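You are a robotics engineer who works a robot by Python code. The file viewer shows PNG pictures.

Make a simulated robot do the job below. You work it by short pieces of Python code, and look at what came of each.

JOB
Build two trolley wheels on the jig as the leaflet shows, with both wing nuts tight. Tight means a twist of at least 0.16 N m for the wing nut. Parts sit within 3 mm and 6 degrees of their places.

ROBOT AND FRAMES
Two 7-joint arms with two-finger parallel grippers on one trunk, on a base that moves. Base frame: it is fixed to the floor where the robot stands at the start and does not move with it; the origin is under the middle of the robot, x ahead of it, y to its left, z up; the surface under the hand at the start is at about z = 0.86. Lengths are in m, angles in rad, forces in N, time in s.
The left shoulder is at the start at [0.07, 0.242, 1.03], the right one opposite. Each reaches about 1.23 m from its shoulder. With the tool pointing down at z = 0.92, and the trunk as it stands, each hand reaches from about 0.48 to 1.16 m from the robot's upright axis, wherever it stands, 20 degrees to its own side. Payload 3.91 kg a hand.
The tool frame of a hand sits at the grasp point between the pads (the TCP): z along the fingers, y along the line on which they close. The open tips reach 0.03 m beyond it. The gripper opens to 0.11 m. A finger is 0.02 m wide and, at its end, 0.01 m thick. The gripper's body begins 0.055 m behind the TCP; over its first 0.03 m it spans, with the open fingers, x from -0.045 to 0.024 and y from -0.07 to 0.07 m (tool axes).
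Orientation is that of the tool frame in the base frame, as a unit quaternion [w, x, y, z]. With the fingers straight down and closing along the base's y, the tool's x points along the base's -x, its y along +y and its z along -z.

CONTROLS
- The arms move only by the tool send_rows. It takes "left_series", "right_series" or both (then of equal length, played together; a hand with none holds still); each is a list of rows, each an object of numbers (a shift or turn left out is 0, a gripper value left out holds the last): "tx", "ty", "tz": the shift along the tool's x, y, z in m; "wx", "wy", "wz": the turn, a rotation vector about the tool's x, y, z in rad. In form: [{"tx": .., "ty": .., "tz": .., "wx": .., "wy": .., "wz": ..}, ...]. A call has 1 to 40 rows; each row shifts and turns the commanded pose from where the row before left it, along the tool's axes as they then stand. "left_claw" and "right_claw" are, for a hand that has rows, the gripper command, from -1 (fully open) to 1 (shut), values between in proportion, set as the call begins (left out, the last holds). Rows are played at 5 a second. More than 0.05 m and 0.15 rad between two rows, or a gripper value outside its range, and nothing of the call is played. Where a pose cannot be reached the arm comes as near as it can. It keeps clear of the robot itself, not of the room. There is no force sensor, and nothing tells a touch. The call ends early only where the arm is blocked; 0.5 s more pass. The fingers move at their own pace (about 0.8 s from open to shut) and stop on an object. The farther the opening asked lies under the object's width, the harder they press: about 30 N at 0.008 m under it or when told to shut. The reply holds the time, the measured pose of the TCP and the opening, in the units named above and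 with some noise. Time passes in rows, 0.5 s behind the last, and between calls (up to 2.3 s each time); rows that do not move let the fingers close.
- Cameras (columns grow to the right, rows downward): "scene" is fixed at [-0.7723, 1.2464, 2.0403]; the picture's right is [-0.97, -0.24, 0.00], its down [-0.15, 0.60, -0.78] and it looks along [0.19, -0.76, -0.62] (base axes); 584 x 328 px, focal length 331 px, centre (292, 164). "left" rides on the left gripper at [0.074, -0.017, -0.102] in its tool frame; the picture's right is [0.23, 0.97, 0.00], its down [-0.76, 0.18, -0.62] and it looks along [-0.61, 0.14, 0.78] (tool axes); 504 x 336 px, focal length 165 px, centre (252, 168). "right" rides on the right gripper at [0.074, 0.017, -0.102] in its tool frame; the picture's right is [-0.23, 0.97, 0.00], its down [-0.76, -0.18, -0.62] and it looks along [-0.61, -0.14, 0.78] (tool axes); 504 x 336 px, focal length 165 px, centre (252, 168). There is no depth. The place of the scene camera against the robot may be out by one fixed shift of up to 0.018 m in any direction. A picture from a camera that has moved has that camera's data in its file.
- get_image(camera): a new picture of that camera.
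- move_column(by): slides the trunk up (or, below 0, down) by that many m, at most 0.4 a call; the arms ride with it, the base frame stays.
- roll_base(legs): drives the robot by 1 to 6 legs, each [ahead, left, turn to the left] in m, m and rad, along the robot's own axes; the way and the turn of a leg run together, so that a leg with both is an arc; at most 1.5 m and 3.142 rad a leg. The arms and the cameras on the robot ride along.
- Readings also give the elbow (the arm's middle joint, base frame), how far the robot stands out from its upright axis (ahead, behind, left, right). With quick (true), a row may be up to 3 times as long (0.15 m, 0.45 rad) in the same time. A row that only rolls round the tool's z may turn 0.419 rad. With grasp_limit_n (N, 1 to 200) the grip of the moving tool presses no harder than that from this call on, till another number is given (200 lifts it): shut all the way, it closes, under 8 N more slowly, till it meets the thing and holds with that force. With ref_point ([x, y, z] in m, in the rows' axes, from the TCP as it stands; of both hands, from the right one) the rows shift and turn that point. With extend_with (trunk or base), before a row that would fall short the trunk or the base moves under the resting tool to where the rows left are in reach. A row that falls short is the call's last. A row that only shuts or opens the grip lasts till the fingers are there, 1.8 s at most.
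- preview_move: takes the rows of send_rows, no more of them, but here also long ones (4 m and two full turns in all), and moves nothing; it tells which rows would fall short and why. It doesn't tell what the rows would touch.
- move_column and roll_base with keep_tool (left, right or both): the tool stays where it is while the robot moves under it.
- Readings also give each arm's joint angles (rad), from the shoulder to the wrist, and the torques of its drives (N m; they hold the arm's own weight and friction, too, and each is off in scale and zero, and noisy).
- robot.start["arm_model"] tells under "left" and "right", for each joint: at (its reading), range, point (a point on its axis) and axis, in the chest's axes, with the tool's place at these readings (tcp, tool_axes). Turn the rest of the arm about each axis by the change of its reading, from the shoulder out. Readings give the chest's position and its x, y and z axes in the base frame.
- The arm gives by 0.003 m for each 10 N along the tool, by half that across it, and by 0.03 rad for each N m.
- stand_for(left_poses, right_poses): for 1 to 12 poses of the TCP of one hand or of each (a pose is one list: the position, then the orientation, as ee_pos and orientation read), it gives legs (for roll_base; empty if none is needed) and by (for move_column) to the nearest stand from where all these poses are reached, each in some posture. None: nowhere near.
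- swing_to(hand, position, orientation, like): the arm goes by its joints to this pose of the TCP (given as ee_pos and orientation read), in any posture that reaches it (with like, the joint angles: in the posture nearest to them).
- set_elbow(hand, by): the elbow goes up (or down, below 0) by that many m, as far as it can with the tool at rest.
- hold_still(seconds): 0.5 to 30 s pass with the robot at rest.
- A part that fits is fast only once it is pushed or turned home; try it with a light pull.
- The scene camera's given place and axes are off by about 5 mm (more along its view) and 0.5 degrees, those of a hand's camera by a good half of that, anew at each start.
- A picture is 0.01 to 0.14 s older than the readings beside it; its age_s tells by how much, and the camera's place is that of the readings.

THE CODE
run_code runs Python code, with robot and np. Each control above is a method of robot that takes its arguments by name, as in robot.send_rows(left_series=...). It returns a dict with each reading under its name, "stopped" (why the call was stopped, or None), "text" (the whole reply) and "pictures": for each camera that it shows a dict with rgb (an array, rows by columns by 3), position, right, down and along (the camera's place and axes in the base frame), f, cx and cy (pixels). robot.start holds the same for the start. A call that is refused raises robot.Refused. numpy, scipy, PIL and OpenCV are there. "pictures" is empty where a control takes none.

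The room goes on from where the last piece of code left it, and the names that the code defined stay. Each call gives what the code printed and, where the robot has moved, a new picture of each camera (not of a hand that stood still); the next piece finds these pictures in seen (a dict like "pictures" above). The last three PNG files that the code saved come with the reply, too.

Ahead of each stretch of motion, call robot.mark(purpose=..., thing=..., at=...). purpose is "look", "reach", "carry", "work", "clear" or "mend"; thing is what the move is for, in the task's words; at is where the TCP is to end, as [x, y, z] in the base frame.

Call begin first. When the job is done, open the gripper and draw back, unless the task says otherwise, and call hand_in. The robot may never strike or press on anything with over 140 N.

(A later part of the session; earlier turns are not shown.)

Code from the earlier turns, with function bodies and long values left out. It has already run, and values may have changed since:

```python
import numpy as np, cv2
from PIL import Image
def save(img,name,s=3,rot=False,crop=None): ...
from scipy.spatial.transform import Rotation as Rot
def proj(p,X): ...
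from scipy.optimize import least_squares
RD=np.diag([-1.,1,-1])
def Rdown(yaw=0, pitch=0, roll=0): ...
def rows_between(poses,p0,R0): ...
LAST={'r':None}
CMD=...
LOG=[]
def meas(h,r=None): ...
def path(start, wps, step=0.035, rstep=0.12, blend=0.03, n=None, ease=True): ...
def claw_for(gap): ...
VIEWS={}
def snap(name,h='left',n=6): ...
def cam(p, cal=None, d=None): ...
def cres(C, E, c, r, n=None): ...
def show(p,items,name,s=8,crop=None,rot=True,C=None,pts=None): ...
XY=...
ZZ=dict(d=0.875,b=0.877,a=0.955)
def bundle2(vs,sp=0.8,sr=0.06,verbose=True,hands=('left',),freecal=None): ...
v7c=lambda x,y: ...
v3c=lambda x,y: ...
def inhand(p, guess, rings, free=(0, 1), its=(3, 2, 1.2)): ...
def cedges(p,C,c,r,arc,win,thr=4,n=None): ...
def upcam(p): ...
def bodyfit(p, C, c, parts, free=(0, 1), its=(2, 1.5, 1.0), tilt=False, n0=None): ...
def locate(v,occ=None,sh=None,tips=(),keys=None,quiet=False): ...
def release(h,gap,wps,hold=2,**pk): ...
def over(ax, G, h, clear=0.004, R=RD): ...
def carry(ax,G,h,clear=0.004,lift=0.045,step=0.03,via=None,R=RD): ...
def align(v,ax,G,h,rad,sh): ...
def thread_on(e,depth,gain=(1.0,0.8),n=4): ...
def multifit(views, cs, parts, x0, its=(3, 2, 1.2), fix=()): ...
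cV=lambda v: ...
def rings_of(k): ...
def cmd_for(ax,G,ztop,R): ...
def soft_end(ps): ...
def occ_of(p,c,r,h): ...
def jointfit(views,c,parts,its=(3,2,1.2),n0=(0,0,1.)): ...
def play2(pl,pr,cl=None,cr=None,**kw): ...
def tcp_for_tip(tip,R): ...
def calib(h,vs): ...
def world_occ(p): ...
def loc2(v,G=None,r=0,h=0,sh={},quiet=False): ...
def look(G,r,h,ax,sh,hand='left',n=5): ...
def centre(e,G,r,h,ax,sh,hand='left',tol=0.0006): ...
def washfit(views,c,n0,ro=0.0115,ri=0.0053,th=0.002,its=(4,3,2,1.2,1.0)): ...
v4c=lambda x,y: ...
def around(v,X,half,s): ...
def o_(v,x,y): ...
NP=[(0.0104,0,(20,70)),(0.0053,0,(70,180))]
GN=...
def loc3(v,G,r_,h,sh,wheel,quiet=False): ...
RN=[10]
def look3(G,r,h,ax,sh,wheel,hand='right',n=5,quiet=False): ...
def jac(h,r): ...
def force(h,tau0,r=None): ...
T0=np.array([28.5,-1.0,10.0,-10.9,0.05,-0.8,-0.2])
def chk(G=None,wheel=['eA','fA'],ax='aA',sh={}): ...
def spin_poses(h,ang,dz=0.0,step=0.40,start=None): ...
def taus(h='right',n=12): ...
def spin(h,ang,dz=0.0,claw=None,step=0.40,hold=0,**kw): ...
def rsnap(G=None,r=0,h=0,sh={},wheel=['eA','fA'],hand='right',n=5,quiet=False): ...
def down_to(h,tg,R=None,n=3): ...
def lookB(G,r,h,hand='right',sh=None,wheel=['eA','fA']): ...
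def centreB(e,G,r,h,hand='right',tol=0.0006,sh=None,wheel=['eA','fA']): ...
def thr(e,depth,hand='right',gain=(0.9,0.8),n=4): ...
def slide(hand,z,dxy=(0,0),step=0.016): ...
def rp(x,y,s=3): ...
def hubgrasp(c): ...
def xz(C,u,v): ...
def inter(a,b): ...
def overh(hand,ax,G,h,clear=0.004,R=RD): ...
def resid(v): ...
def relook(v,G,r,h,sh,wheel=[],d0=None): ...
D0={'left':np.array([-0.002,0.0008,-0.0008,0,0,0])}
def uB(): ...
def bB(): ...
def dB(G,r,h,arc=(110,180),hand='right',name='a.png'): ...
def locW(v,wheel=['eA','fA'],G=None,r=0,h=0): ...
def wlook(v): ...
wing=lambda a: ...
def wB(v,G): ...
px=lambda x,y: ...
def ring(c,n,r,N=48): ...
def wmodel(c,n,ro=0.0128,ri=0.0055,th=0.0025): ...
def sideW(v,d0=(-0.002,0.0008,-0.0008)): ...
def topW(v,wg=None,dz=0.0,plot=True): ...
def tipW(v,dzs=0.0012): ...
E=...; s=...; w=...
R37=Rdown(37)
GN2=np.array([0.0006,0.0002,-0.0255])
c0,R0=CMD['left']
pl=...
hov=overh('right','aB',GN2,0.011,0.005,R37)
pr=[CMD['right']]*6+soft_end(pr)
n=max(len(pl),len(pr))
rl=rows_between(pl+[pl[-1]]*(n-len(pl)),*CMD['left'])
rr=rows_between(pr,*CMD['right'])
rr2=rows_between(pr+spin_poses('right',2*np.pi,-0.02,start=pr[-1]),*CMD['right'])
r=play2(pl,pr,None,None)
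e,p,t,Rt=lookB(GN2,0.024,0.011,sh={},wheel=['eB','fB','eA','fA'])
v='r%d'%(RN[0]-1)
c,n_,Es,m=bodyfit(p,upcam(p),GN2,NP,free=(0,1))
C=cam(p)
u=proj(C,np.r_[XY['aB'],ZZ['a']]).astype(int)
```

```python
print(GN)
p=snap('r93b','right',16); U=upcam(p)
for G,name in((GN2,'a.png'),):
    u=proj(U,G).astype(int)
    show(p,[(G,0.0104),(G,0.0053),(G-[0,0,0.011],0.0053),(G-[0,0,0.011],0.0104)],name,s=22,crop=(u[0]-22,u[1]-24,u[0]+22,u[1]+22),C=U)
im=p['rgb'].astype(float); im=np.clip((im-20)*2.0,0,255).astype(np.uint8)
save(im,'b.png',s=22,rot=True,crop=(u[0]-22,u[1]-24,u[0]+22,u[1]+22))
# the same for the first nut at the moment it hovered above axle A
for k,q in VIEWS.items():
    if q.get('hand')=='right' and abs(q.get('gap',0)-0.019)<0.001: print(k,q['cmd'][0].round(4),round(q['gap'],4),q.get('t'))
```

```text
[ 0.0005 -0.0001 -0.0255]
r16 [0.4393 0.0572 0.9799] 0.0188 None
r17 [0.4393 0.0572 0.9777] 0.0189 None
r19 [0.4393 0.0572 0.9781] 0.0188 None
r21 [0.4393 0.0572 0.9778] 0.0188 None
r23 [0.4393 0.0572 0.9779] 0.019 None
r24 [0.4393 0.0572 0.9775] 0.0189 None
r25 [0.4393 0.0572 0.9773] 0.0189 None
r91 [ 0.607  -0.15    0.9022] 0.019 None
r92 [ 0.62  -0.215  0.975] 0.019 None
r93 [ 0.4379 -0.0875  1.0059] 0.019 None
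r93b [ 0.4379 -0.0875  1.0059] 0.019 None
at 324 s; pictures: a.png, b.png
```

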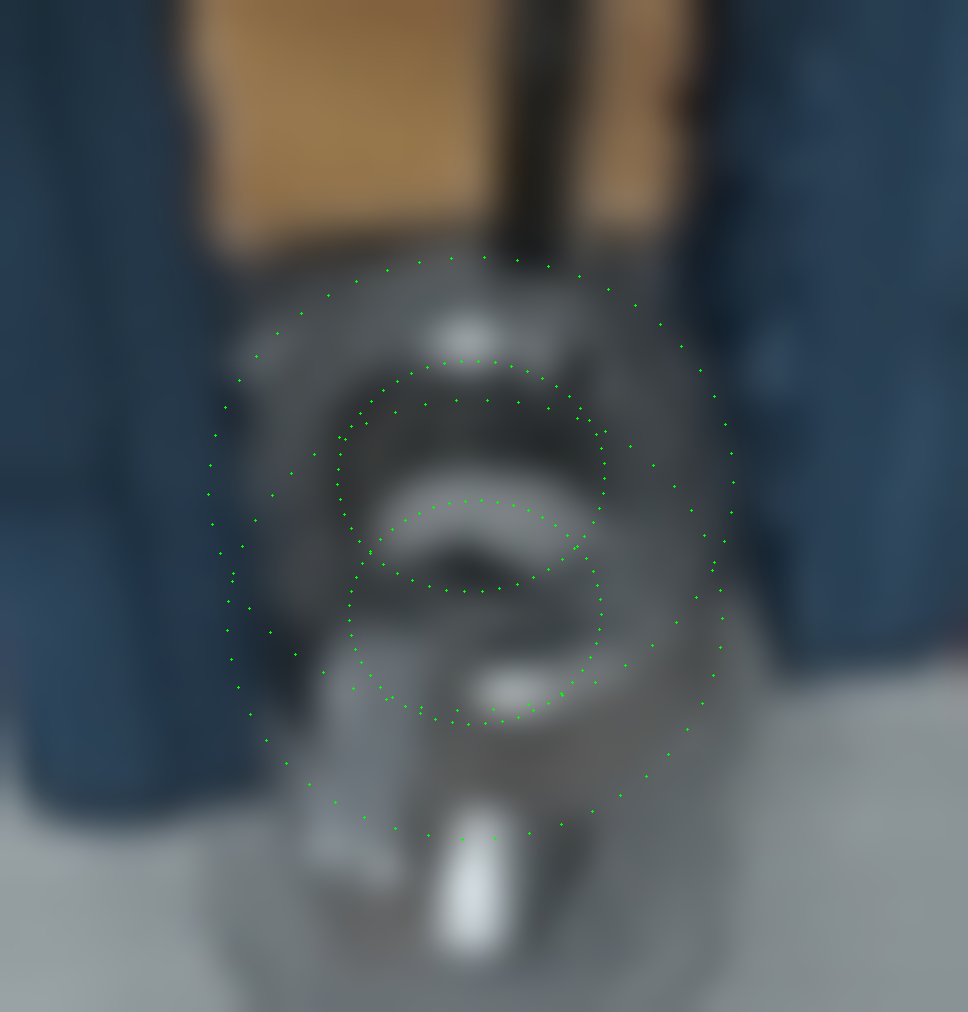

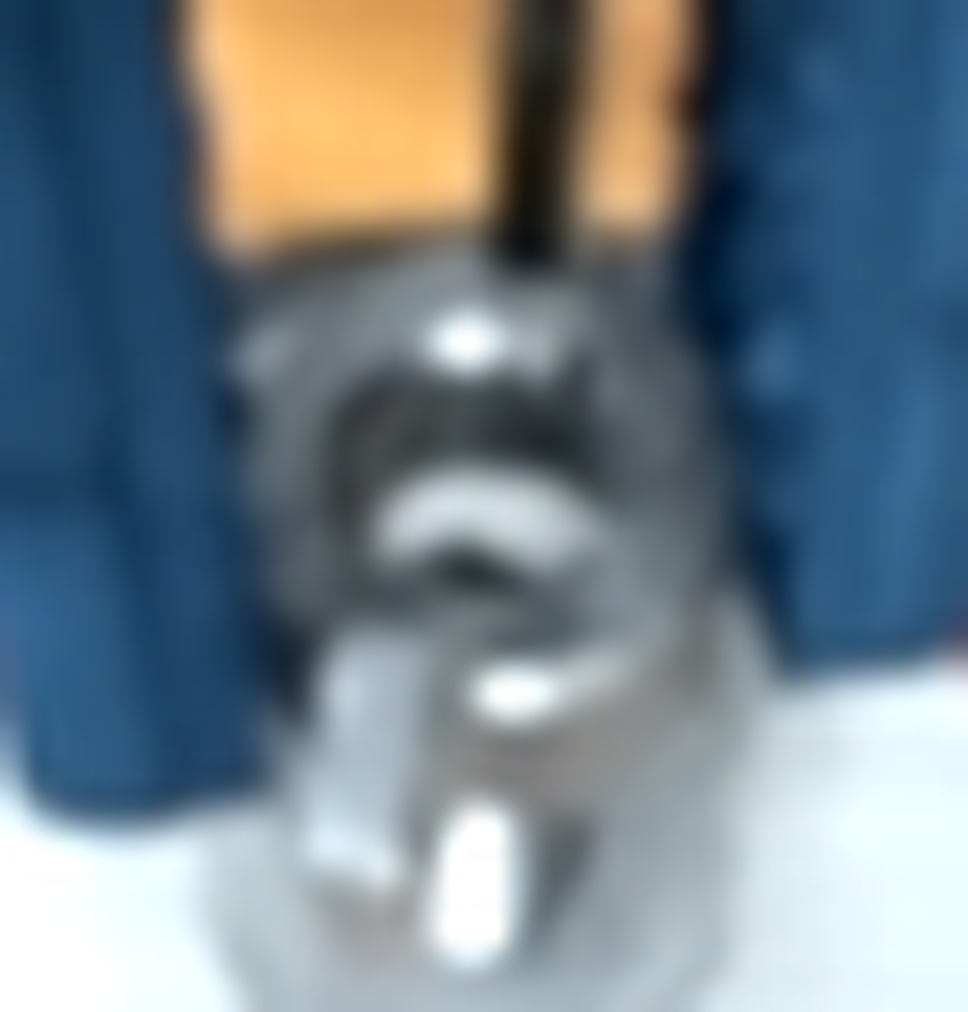

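```python
for k,q in VIEWS.items():
    if q.get('hand')=='right' and k[0]=='r' and k[1:].isdigit() and int(k[1:])<17: print(k,q['cmd'][0].round(4),round(q['gap'],4))
ks=[k for k,q in VIEWS.items() if q.get('hand')=='right' and 0.017<q.get('gap',0)<0.023 and q['cmd'][0][2]>0.99]
print(ks)
tiles=[]
for k in ks[:3]+['r91','r92','r93b']:
    q=VIEWS[k]; U=upcam(q); G=GN; u=proj(U,G).astype(int)
    show(q,[(G,0.0104),(G,0.0053),(G-[0,0,0.011],0.0053)],'t.png',s=11,crop=(u[0]-22,u[1]-24,u[0]+22,u[1]+22),C=U); tiles.append(np.array(Image.open('t.png')))
while len(tiles)<6: tiles.append(tiles[0]*0)
Image.fromarray(np.vstack([np.hstack(tiles[:3]),np.hstack(tiles[3:6])])).save('a.png')
```

```text
r2 [ 0.5672 -0.3142  0.975 ] 0.1099
r3 [ 0.5789 -0.3151  0.897 ] 0.1099
r4 [ 0.5789 -0.3166  0.897 ] 0.0994
r5 [0.4397 0.0569 0.9586] 0.0993
r6 [0.4399 0.0564 0.9408] 0.0994
r7 [ 0.6172 -0.1918  0.9017] 0.036
r8 [ 0.6172 -0.1921  0.901 ] 0.0201
r9 [0.4403 0.0555 1.0014] 0.0201
r10 [0.4391 0.0572 1.0004] 0.0201
r11 [0.4391 0.0577 0.9964] 0.0201
r12 [0.4393 0.0577 0.9939] 0.0201
r13 [0.4393 0.0577 0.9909] 0.0201
r14 [0.4393 0.0575 0.9854] 0.0201
r15 [0.4393 0.0572 0.9799] 0.0201
r16 [0.4393 0.0572 0.9799] 0.0188
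['r9', 'r10', 'r11', 'r12', 'r13', 'r93', 'r93b']
at 324 s; pictures: t.png, a.png
```

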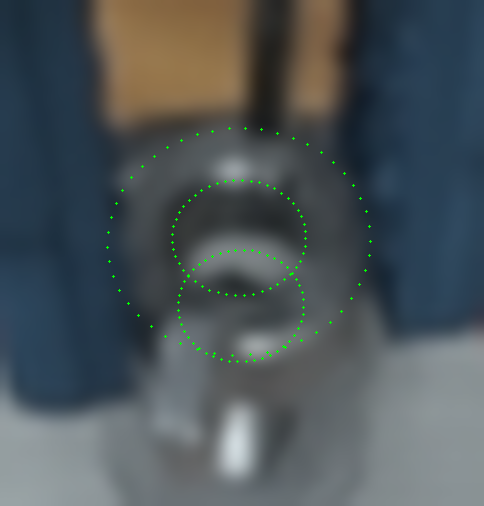

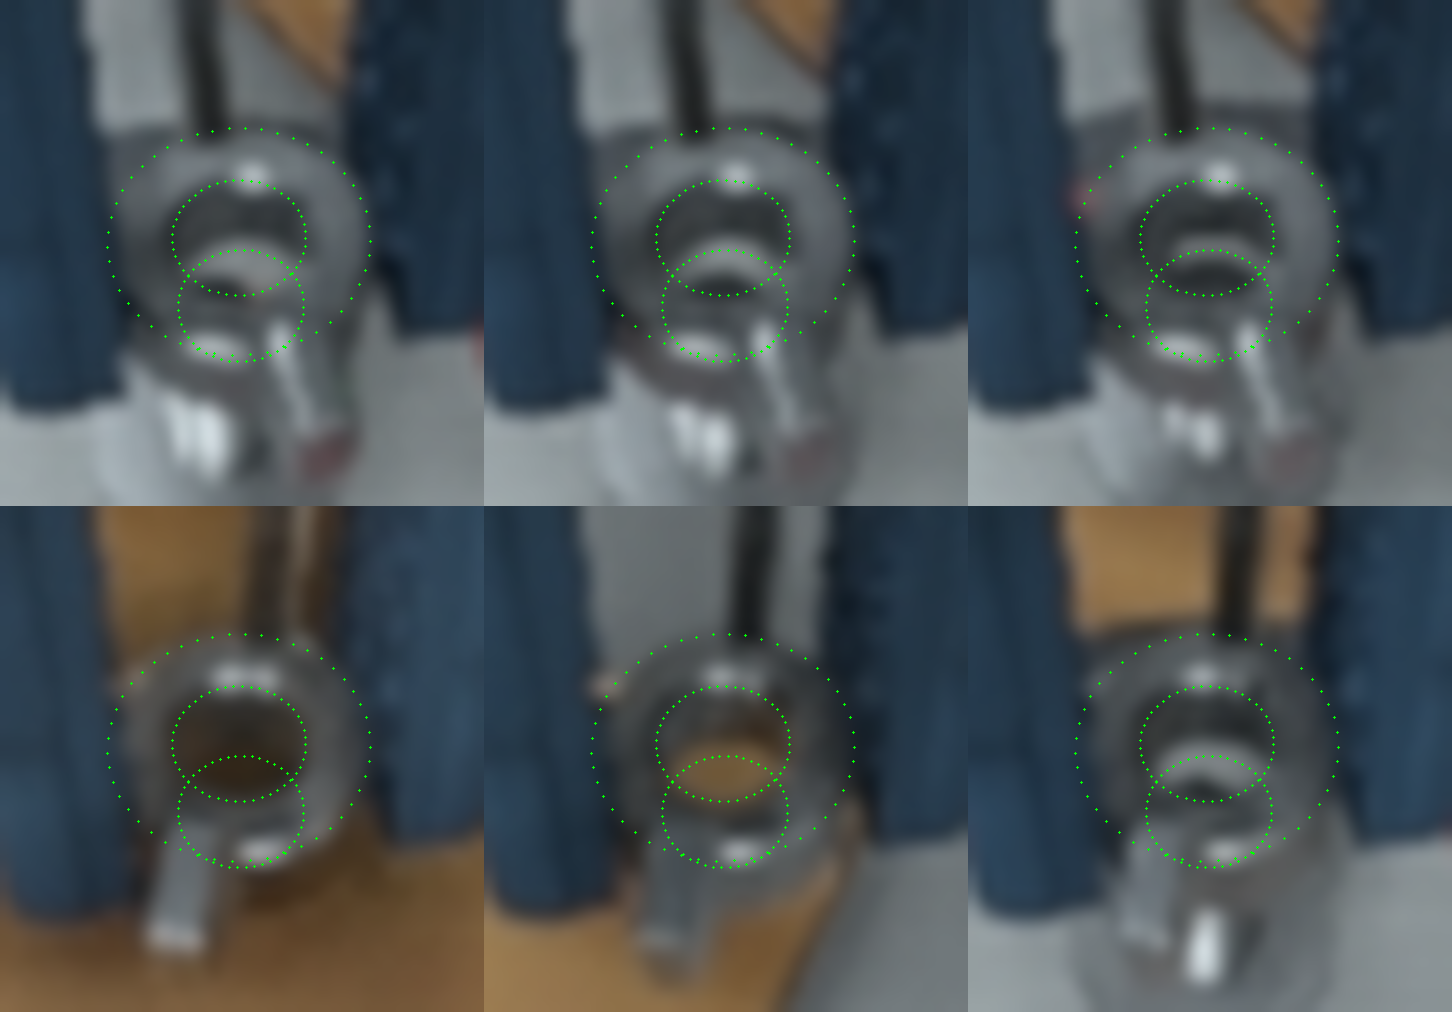

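```python
GN2=np.array([0.0008,0.00015,-0.0255])
T1=np.array(LAST['r']['right_joint torques'])
def chkB(name='b.png'):
    e,p,t,Rt=lookB(GN2,0.024,0.011,sh={},wheel=['eB','fB','eA','fA'])
    print('F',force('right',T1).round(1),'nut bottom z',round(ZZ['a']+e[2],4))
    C=cam(p); u=proj(C,t+Rt@RD@GN2).astype(int)
    show(p,[(np.r_[XY['aB'],ZZ['a']],0.0044),(t+Rt@RD@GN2,0.0104),(t+Rt@RD@GN2,0.0053),(np.r_[XY['aB'],0.9393],0.0127)],name,s=13,crop=(u[0]-36,u[1]-38,u[0]+36,u[1]+36))
    return e,p,t,Rt
robot.mark(purpose='carry',thing='wing nut',at=[0.4394,-0.0864,0.981])
r=thr(np.array([-0.0006,-0.00105,0.0]),0.002,'right',gain=(1.0,1.0),n=2)
e,p,t,Rt=chkB()
```

```text
right t 325.0 n 2 stop None pos [ 0.4396 -0.0897  1.0009] err mm [ 1.1 -3.2 -3. ] rot [ 0.04 -0.11 -0.06] gap 0.019
r94 tcp [ 440.03  -87.03 1002.28] -cmd [ 1.49 -0.56 -1.58] rot [-0.28  0.05 -0.18] d [-0.51  0.42  0.09] [-0.12  0.11 -0.04] sd [0.2  0.24 0.2 ] rms 0.45 ['eB', 'fB', 'eA', 'fA', 'bf', 'pr', 'pn', 'br']
r94 hole-axle [ 1.16 -0.15  3.42] [24.38, -8.18, 9.54, -11.08, -0.14, -0.66, -0.22]
F [-0.7  1.1  0.4] nut bottom z 0.9658
at 325 s; pictures: scene, b.png
```

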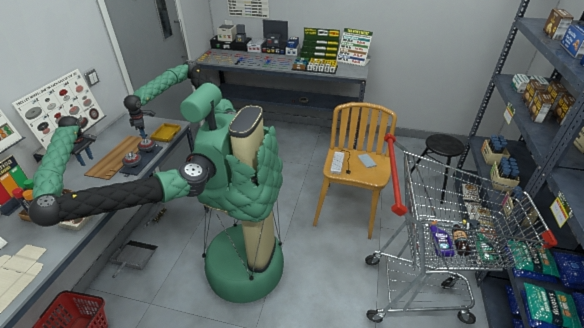

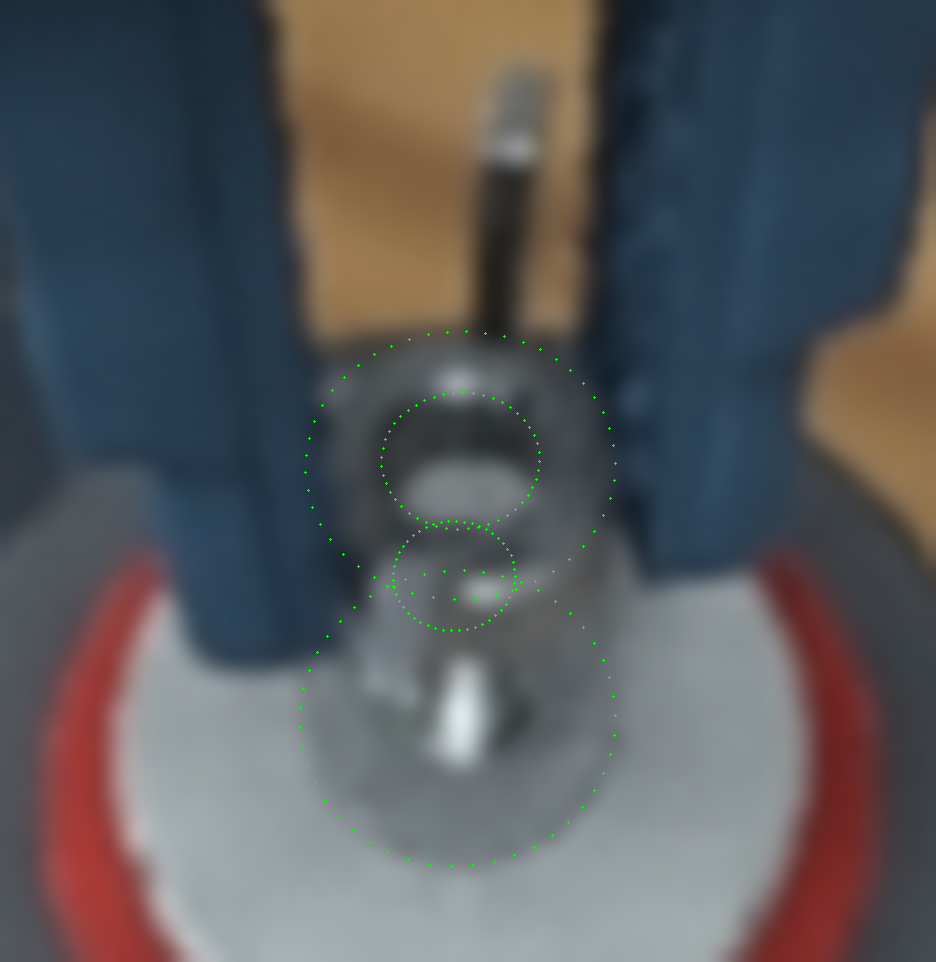

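```python
r=thr(np.array([0.0010,-0.00015,0.0]),0.0028,'right',gain=(0.9,0.8),n=2)
e,p,t,Rt=chkB()
```

```text
right t 325.7 n 2 stop None pos [ 0.4383 -0.0898  0.9972] err mm [ 0.7 -3.4 -3.9] rot [ 0.04 -0.11 -0.06] gap 0.019
r95 tcp [438.81 -87.32 999.32] -cmd [ 1.17 -0.97 -1.74] rot [-0.29  0.02 -0.22] d [-0.32  0.7   0.69] [-0.2   0.17 -0.02] sd [0.2  0.24 0.21] rms 0.47 ['eB', 'fB', 'eA', 'fA', 'bf', 'pr', 'pn', 'br']
r95 hole-axle [-0.05 -0.45  0.45] [24.92, -7.75, 9.02, -10.55, -0.17, -0.94, -0.23]
F [-0.7  0.1  0.8] nut bottom z 0.9628
at 326 s; pictures: scene, b.png
```

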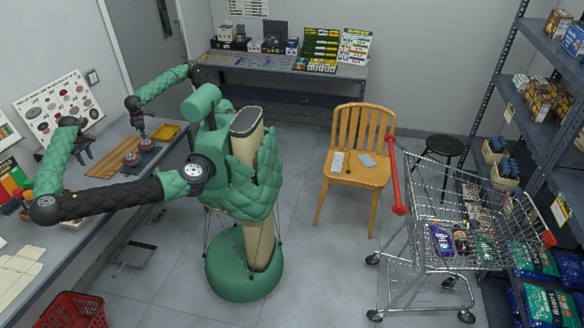

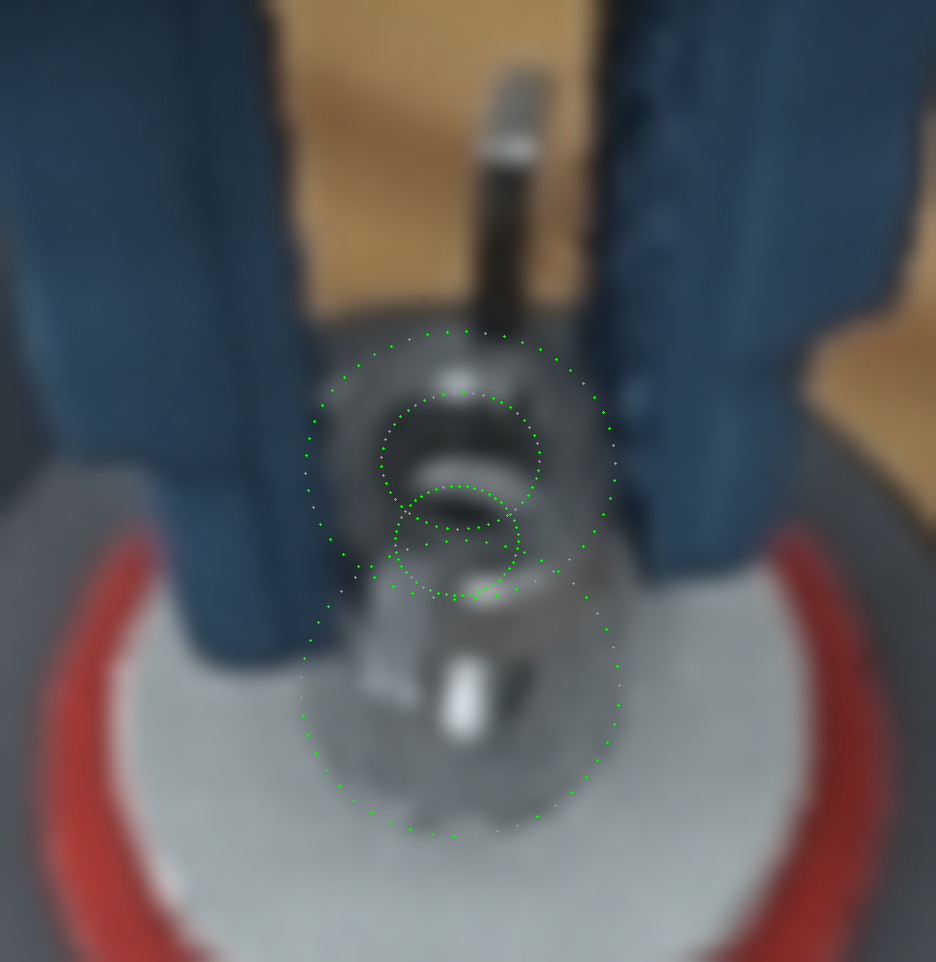

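```python
r=thr(np.array([0.0,-0.0005,0.0]),0.006,'right',gain=(0.9,1.0),n=3)
e,p,t,Rt=chkB()
```

```text
right t 326.6 n 3 stop None pos [ 0.4396 -0.0886  0.993 ] err mm [ 2.  -2.7 -2.1] rot [ 0.04 -0.11 -0.06] gap 0.019
r96 tcp [439.56 -86.59 994.53] -cmd [ 1.91 -0.74 -0.53] rot [-0.18  0.07 -0.21] d [-0.58  0.42  0.51] [-0.14  0.13 -0.1 ] sd [0.19 0.23 0.2 ] rms 0.45 ['eB', 'fB', 'eA', 'fA', 'bf', 'pr', 'pn', 'br']
r96 hole-axle [ 0.68  0.33 -4.33] [26.1, -7.12, 10.24, -12.34, -0.13, -0.95, -0.15]
F [-1.5  0.3 -2.6] nut bottom z 0.958
at 327 s; pictures: scene, right, b.png
```

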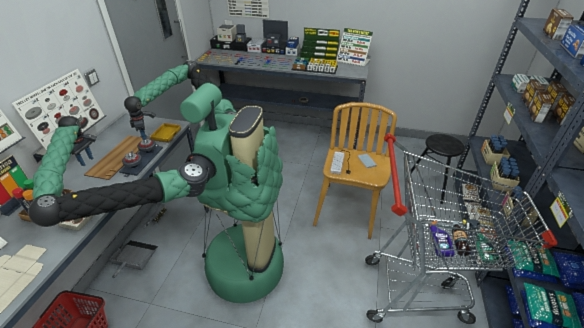

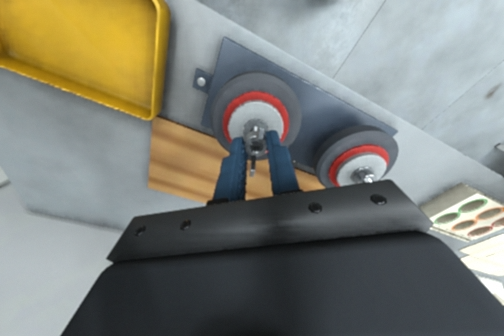

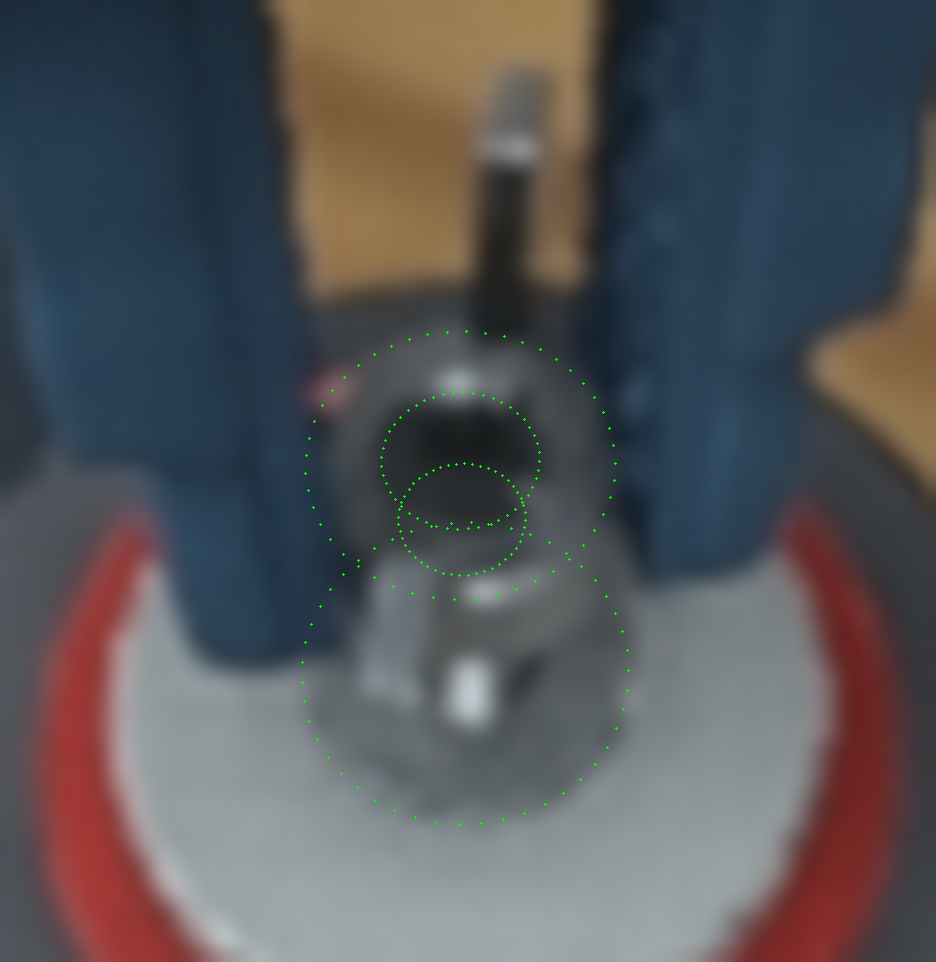

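```python
r=thr(np.array([0.0006,0.00025,0.0]),0.007,'right',gain=(0.9,1.0),n=3)
e,p,t,Rt=chkB()
```

```text
right t 327.6 n 3 stop None pos [ 0.4394 -0.0876  0.9864] err mm [ 2.3 -1.5 -1.7] rot [ 0.04 -0.11 -0.06] gap 0.019
r97 tcp [439.56 -86.59 987.19] -cmd [ 2.46 -0.49 -0.87] rot [-0.16  0.01 -0.21] d [-0.77 -0.72 -0.01] [-0.08  0.14 -0.13] sd [0.18 0.21 0.18] rms 0.45 ['eB', 'fB', 'eA', 'fA', 'bf', 'pr', 'pn', 'br']
r97 hole-axle [  0.71   0.33 -11.67] [25.53, -6.62, 9.15, -10.82, 0.05, -0.97, -0.19]
F [-0.1  0.4 -0.6] nut bottom z 0.9507
at 328 s; pictures: scene, right, b.png
```

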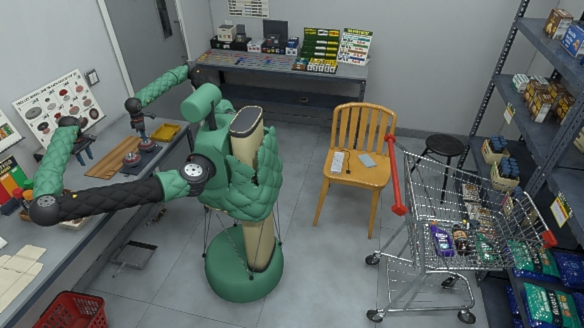

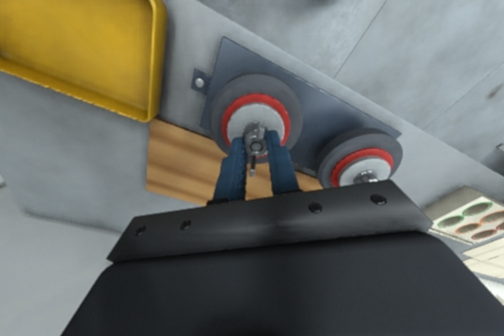

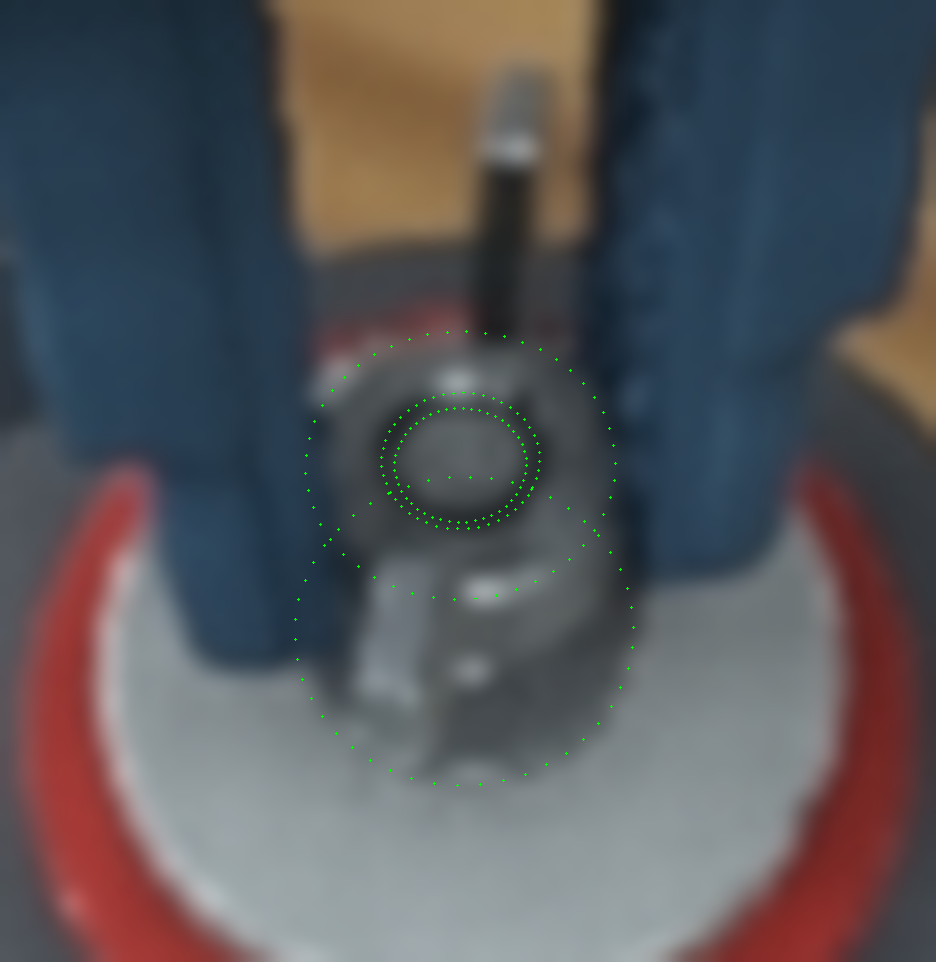

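```python
r=thr(np.array([0.0003,0.0001,0.0]),0.0076,'right',gain=(0.9,1.0),n=3)
e,p,t,Rt=chkB()
print(r['right_joint angles'])
for a in (330,340,345,350): print(a,robot.preview_move(right_series=rows_between(spin_poses('right',np.radians(a),-0.0016),*CMD['right']))['text'])
for h,c,r_ in LOG:
    if h=='right' and abs(c[0][0]-0.4393)<0.0003 and abs(c[0][1]-0.0572)<0.0008 and c[0][2]<0.99: print(r_['t'],c[0].round(4),round(np.degrees(np.arctan2(-c[1][1,0],-c[1][0,0])),1),r_['right_ee_pos'],r_['right_finger_gap'],r_['right_joint angles'],r_['right_joint torques'])
```

```text
right t 328.5 n 3 stop None pos [ 0.4398 -0.0883  0.9814] err mm [ 3.  -2.1  0.9] rot [ 0.25 -0.4  -0.17] gap 0.0191
r98 tcp [439.   -86.55 982.47] -cmd [ 2.17 -0.35  2.  ] rot [ 0.01 -0.04 -0.23] d [0.36 1.35 0.31] [-0.13  0.3  -0.05] sd [0.17 0.21 0.18] rms 0.51 ['eB', 'fB', 'eA', 'fA', 'bf', 'pr', 'pn', 'br', 'pf']
r98 hole-axle [  0.17   0.45 -16.4 ] [22.25, -8.0, 7.02, -5.41, 0.85, -0.5, -0.3]
F [6.  1.9 6.1] nut bottom z 0.946
[1.948, 0.75, -1.66, 2.236, -1.265, 1.531, -2.314]
330 every row is in reach
340 right hand would fall short: row 16 (row 16: joint 3, 7 at its end (1 is at the shoulder); short by 0.002 m and 0.105 rad; another posture of the arm reaches the last pose; with extend_with the robot looks for a place from which the rows are in reach)
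345 right hand would fall short: row 16 (row 16: joint 3, 7 at its end (1 is at the shoulder); short by 0.001 m and 0.192 rad; another posture of the arm reaches the last pose; with extend_with the robot looks for a place from which the rows are in reach)
350 right hand would fall short: row 16, 17 (row 16: joint 3, 7 at its end (1 is at the shoulder); short by 0.002 m and 0.07 rad; another posture of the arm reaches the last pose; with extend_with the robot looks for a place from which the rows are in reach)
120.2 [0.4393 0.0575 0.9854] 65.0 [0.4385, 0.0557, 0.984] 0.0201 [1.888, 0.459, -1.59, 2.101, -1.272, 1.527, -2.641] [29.01, -1.07, 9.64, -10.61, -0.02, -0.6, -0.19]
120.9 [0.4393 0.0572 0.9799] 65.0 [0.4384, 0.0558, 0.9824] 0.0201 [1.887, 0.457, -1.592, 2.103, -1.279, 1.529, -2.635] [26.9, -1.89, 7.1, -8.14, 0.25, -0.39, -0.15]
123.1 [0.4393 0.0572 0.9799] -115.0 [0.439, 0.0557, 0.9786] 0.0188 [2.224, 0.393, -1.941, 2.1, -1.082, 1.225, 0.377] [25.96, -1.6, 9.1, -18.6, -0.91, -1.51, -0.28]
125.4 [0.4393 0.0572 0.9777] 65.0 [0.4391, 0.0571, 0.977] 0.0189 [2.719, 0.026, -2.47, 2.101, -0.421, 0.754, 2.95] [18.77, 8.39, 1.17, -20.41, -0.48, -1.28, -0.24]
130.1 [0.4393 0.0572 0.9799] 65.0 [0.44, 0.0572, 0.9782] 0.0601 [1.878, 0.457, -1.585, 2.105, -1.283, 1.536, -2.639] [29.18, -0.32, 10.05, -9.71, -0.04, -0.9, -0.18]
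136.5 [0.4393 0.0572 0.9781] 65.0 [0.4388, 0.0553, 0.9766] 0.0188 [2.707, 0.042, -2.456, 2.105, -0.457, 0.759, 2.981] [19.9, 10.85, 3.67, -22.85, 0.12, -1.63, -0.49]
141.3 [0.4393 0.0572 0.9793] 65.0 [0.4394, 0.056, 0.9779] 0.0598 [1.878, 0.456, -1.581, 2.105, -1.286, 1.539, -2.635] [27.64, -1.09, 9.46, -10.53, 0.05, -0.83, -0.23]
147.8 [0.4393 0.0572 0.9778] 65.0 [0.4384, 0.0563, 0.9774] 0.0188 [2.691, 0.061, -2.442, 2.105, -0.483, 0.768, 3.002] [21.22, 11.66, 1.25, -21.98, -0.43, -0.98, -0.18]
152.5 [0.4393 0.0572 0.9786] 65.0 [0.4389, 0.0565, 0.9785] 0.0595 [1.868, 0.456, -1.573, 2.103, -1.288, 1.545, -2.634] [29.81, -1.37, 9.6, -8.7, -0.2, -0.84, -0.18]
157.5 [0.4393 0.0572 0.9779] -115.0 [0.4384, 0.0562, 0.9763] 0.019 [2.187, 0.403, -1.909, 2.101, -1.11, 1.25, 0.4] [26.28, -4.15, 8.21, -16.01, -0.78, -1.59, -0.45]
159.1 [0.4393 0.0572 0.9775] 155.0 [0.4384, 0.0566, 0.9758] 0.0189 [2.412, 0.3, -2.145, 2.101, -0.922, 1.033, 1.817] [23.47, 1.57, 5.73, -20.67, -0.7, -1.5, -0.42]
160.7 [0.4393 0.0572 0.9773] 65.0 [0.438, 0.0574, 0.9753] 0.0189 [2.683, 0.068, -2.433, 2.103, -0.506, 0.777, 3.023] [22.11, 11.75, 1.72, -25.65, -0.76, -1.28, -0.07]
165.2 [0.4393 0.0572 0.9779] 65.0 [0.4376, 0.0549, 0.9757] 0.0601 [1.869, 0.459, -1.576, 2.107, -1.286, 1.545, -2.632] [28.93, -2.81, 9.61, -10.74, 0.07, -1.02, -0.19]
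169.3 [0.4393 0.0572 0.9777] 5.0 [0.4403, 0.0576, 0.9762] 0.0344 [1.948, 0.45, -1.662, 2.107, -1.258, 1.466, -1.7] [29.41, 3.58, 9.08, -12.0, 1.33, -0.49, 3.21]
at 328 s; pictures: scene, right, b.png
```

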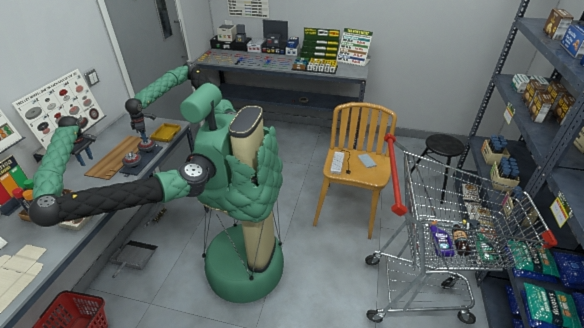

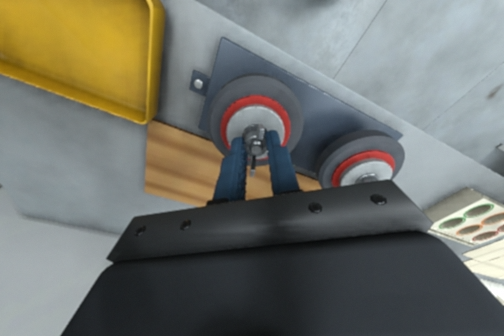

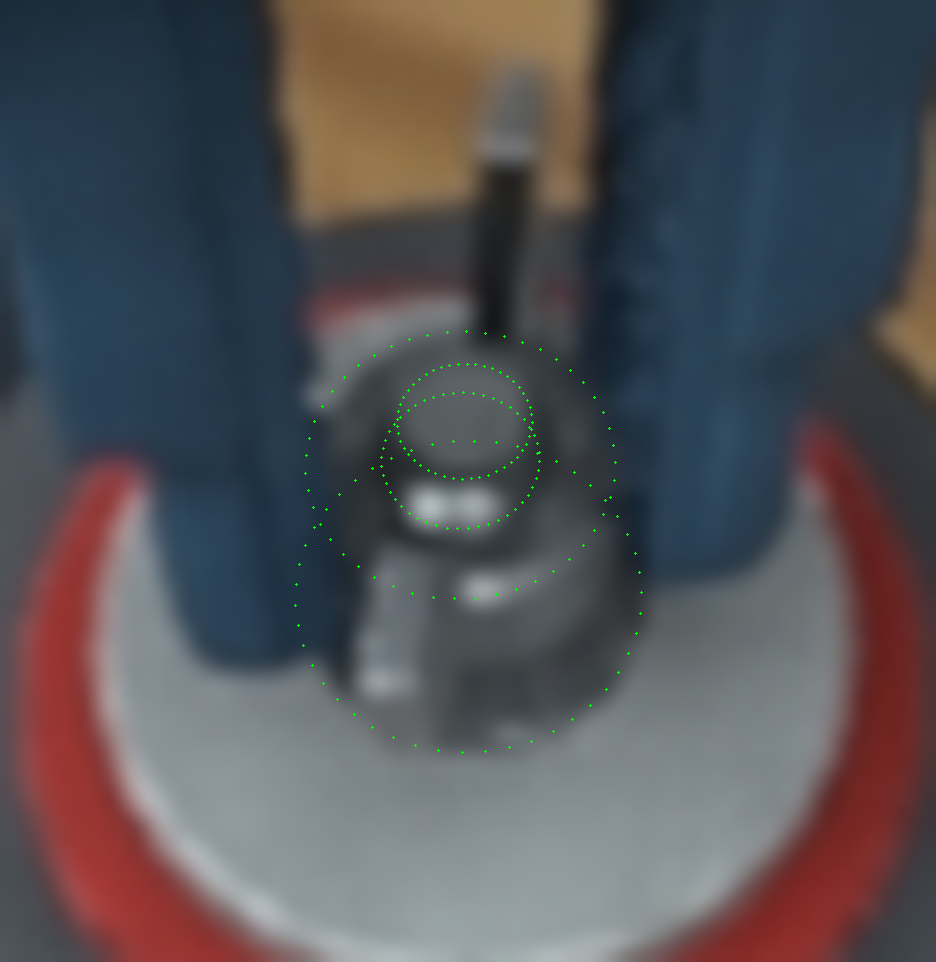

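```python
def spin2(h,ang,dz=0.0,dxy=(0,0),claw=None,step=0.40,hold=0,preview=True,**kw):
    c0,R0=CMD[h]; ps=[]; st=CMD[h]
    if np.any(dxy):
        if hold: st=(c0+np.r_[dxy,0],R0); ps=[st]*hold
        else: a=np.sign(ang)*0.14; st=(c0+np.r_[dxy,0],R0@Rot.from_rotvec([0,0,a]).as_matrix()); ps=[st]; ang-=a
    else: ps=[st]*hold
    ps+=spin_poses(h,ang,dz,step,start=st); rows=rows_between(ps,*CMD[h])
    rows=[{k:v for k,v in r.items() if abs(v)>1e-7} or dict(wz=0.0) for r in rows]
    if preview:
        tx=robot.preview_move(**{h+'_series':rows})['text']
        if 'every row is in reach' not in tx: print('NOT PLAYED',tx); return None
    a={h+'_series':rows}
    if claw is not None: a[h+'_claw']=float(claw)
    r=robot.send_rows(**a,**kw); LAST['r']=r; CMD[h]=(ps[-1][0].copy(),ps[-1][1].copy()); p,R=meas(h); LOG.append((h,CMD[h],r))
    print(h,'t',r['t'],'n',len(rows),'stop',r['stopped'],'pos',p,'err mm',((p-CMD[h][0])*1000).round(1),'rot',np.degrees(Rot.from_matrix(R@CMD[h][1].T).as_rotvec()).round(2),'gap',r[h+'_finger_gap'],'q',r[h+'_joint angles'],'tau',r[h+'_joint torques'])
    return r
robot.mark(purpose='work',thing='wing nut',at=[0.4394,-0.0864,0.976])
r=spin2('right',np.radians(328),dz=-0.0014,dxy=(0.0010,0.0002),claw=1.0,grasp_limit_n=20)
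if r: e,p,t,Rt=chkB()
```

```text
right t 332.1 n 16 stop None pos [ 0.4391 -0.0865  0.9775] err mm [ 1.3 -0.5 -1.6] rot [-0.25 -0.04  0.38] gap 0.0191 q [2.653, 0.405, -2.484, 2.232, -0.813, 0.895, 3.009] tau [17.39, -5.65, 4.95, -16.47, -0.99, -0.8, 0.12]
r99 tcp [439.36 -86.48 978.49] -cmd [ 1.53 -0.47 -0.58] rot [-0.64  0.07  0.41] d [ 0.34  0.57 -0.36] [-0.33  0.13  0.03] sd [0.19 0.37 0.29] rms 0.55 ['eB', 'fB', 'bf', 'pr', 'br']
r99 hole-axle [  0.07   0.44 -20.38] [17.39, -5.65, 4.95, -16.47, -0.99, -0.8, 0.12]
F [-10.4   4.4   8.6] nut bottom z 0.942
at 332 s; pictures: scene, right, b.png
```

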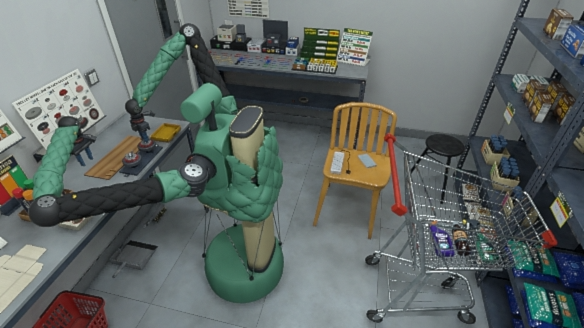

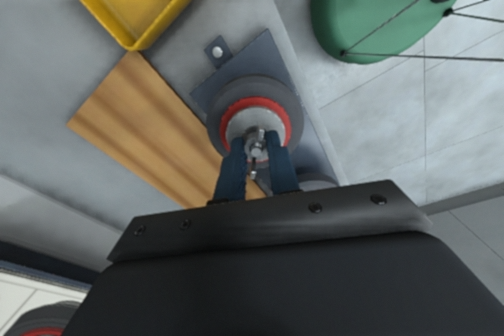

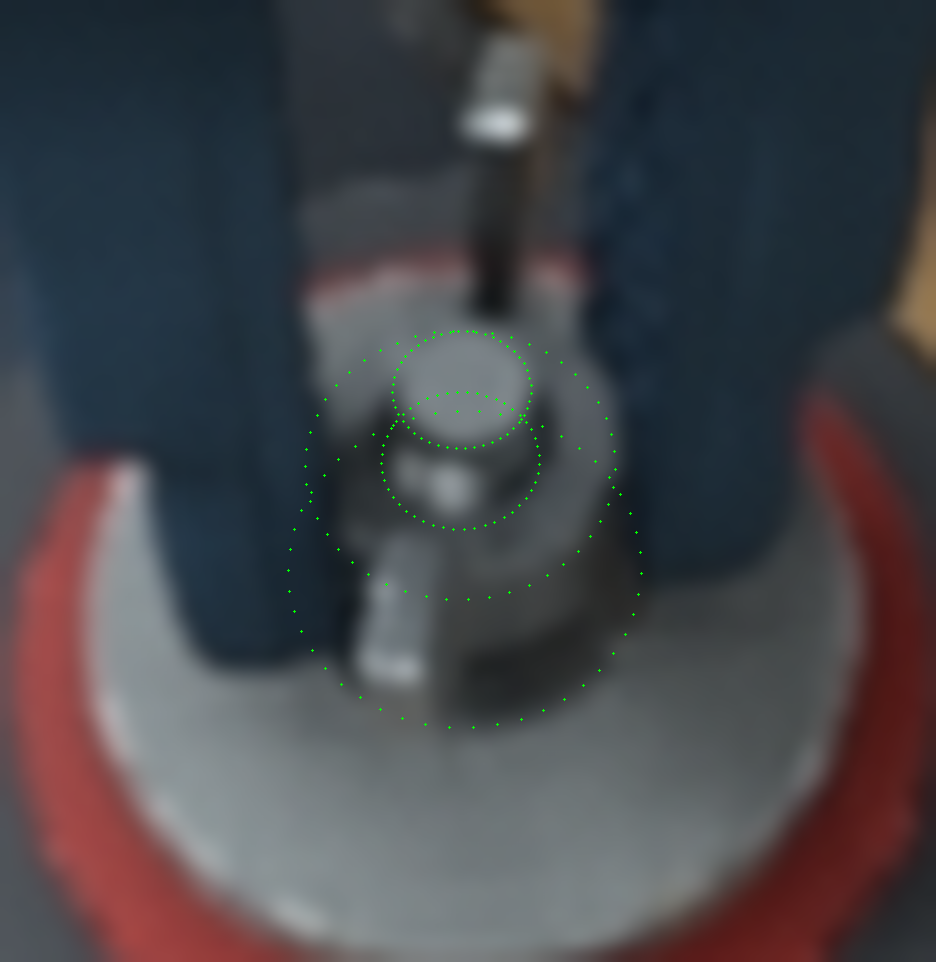

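```python
r=spin2('right',-2*np.pi,dz=+0.0003,claw=claw_for(0.060),hold=3)
if r:
    e,p,t,Rt=chkB()
```

```text
right t 337.2 n 20 stop None pos [ 0.4411 -0.0882  0.9761] err mm [ 3.3 -2.2 -3.3] rot [-0.03 -0.16  0.22] gap 0.0601 q [1.951, 0.747, -1.67, 2.232, -1.264, 1.527, -2.88] tau [25.07, -6.42, 8.68, -10.13, 0.04, -0.83, 0.07]
r100 tcp [439.63 -86.35 977.82] -cmd [ 1.8  -0.35 -1.55] rot [-0.58 -0.05  0.15] d [-0.4   1.25  0.01] [-0.59  0.12 -0.06] sd [0.19 0.36 0.27] rms 0.64 ['eB', 'fB', 'bf', 'pr', 'br']
r100 hole-axle [  0.4    0.59 -21.05] [25.07, -6.42, 8.68, -10.13, 0.04, -0.83, 0.07]
F [0.3 1.1 0.6] nut bottom z 0.9413
at 337 s; pictures: scene, right, b.png
```

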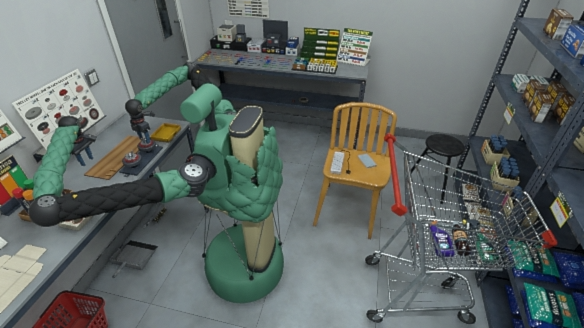

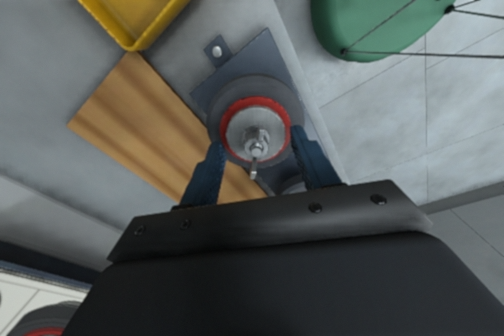

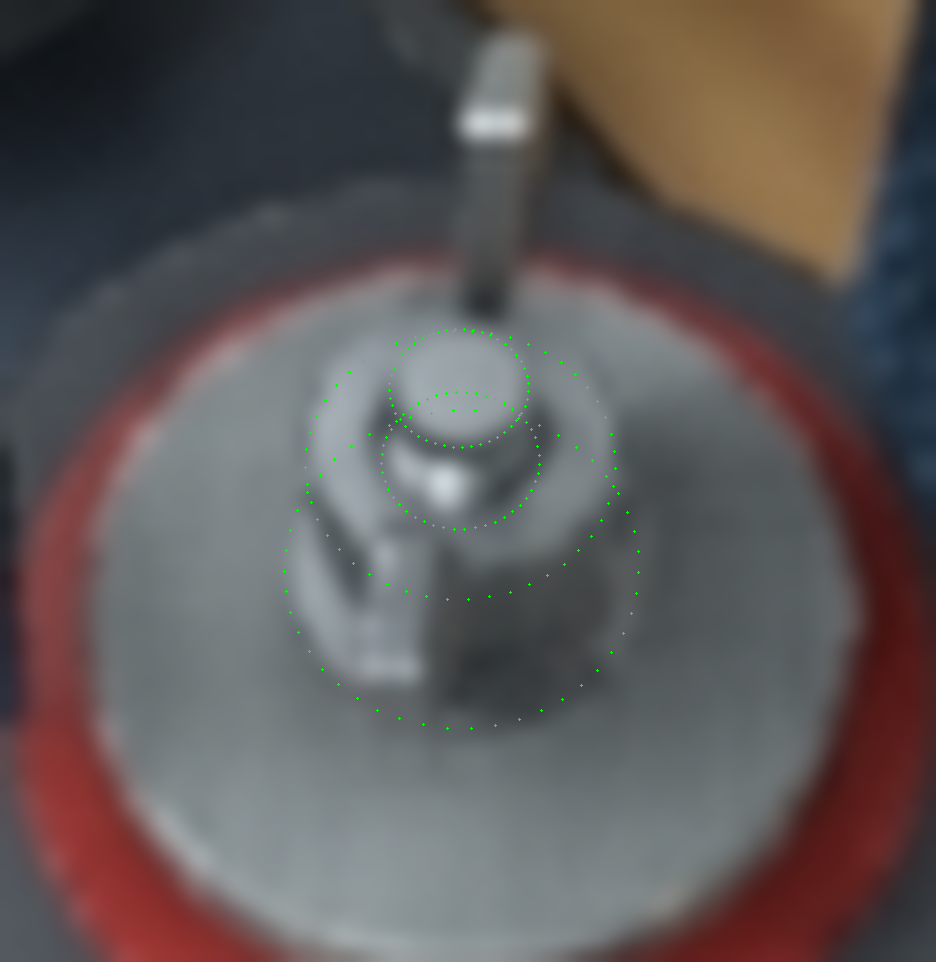

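```python
r=spin2('right',2*np.pi,dz=-0.0012,claw=1.0,hold=4,grasp_limit_n=20)
if r:
    e,p,t,Rt=chkB('a.png')
    if abs(r['right_finger_gap']-0.019)<0.0012 and r['stopped'] is None:
        r=spin2('right',-2*np.pi,dz=+0.0010,claw=claw_for(0.060),hold=3)
        if r: e,p,t,Rt=chkB('b.png')
```

```text
right t 343.5 n 21 stop None pos [ 0.4402 -0.0866  0.9755] err mm [ 2.4 -0.6 -2.7] rot [ 0.09  0.06 -0.19] gap 0.0188 q [2.649, 0.405, -2.485, 2.236, -0.817, 0.885, 3.019] tau [20.57, -4.71, 3.39, -22.73, -1.02, -0.98, -0.12]
r101 tcp [439.43 -86.69 975.65] -cmd [ 1.6  -0.69 -2.52] rot [-0.02  0.05  0.1 ] d [ 0.03 -0.71 -1.  ] [-0.05  0.07  0.19] sd [0.19 0.25 0.29] rms 0.54 ['eB', 'fB', 'bf', 'pr', 'br', 'pf']
r101 hole-axle [  0.15   0.51 -23.22] [20.57, -4.71, 3.39, -22.73, -1.02, -0.98, -0.12]
F [-14.9   5.2   1.4] nut bottom z 0.9391
right t 348.2 n 20 stop None pos [ 0.4396 -0.0895  0.9762] err mm [ 1.8 -3.5 -3. ] rot [ 0.13 -0.19  0.38] gap 0.0599 q [1.936, 0.75, -1.662, 2.238, -1.274, 1.532, -2.88] tau [25.53, -6.04, 9.26, -12.08, -0.22, -0.93, -0.14]
r102 tcp [439.58 -88.06 976.58] -cmd [ 1.75 -2.06 -2.58] rot [-0.15  0.    0.14] d [ 0.44 -0.51 -1.16] [-0.09  0.14 -0.37] sd [0.21 0.28 0.33] rms 0.53 ['eB', 'fB', 'bf', 'br']
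r102 hole-axle [  0.32  -0.92 -22.28] [25.53, -6.04, 9.26, -12.08, -0.22, -0.93, -0.14]
F [-1.9  0.8 -0.9] nut bottom z 0.9401
at 348 s; pictures: scene, a.png, b.png
```

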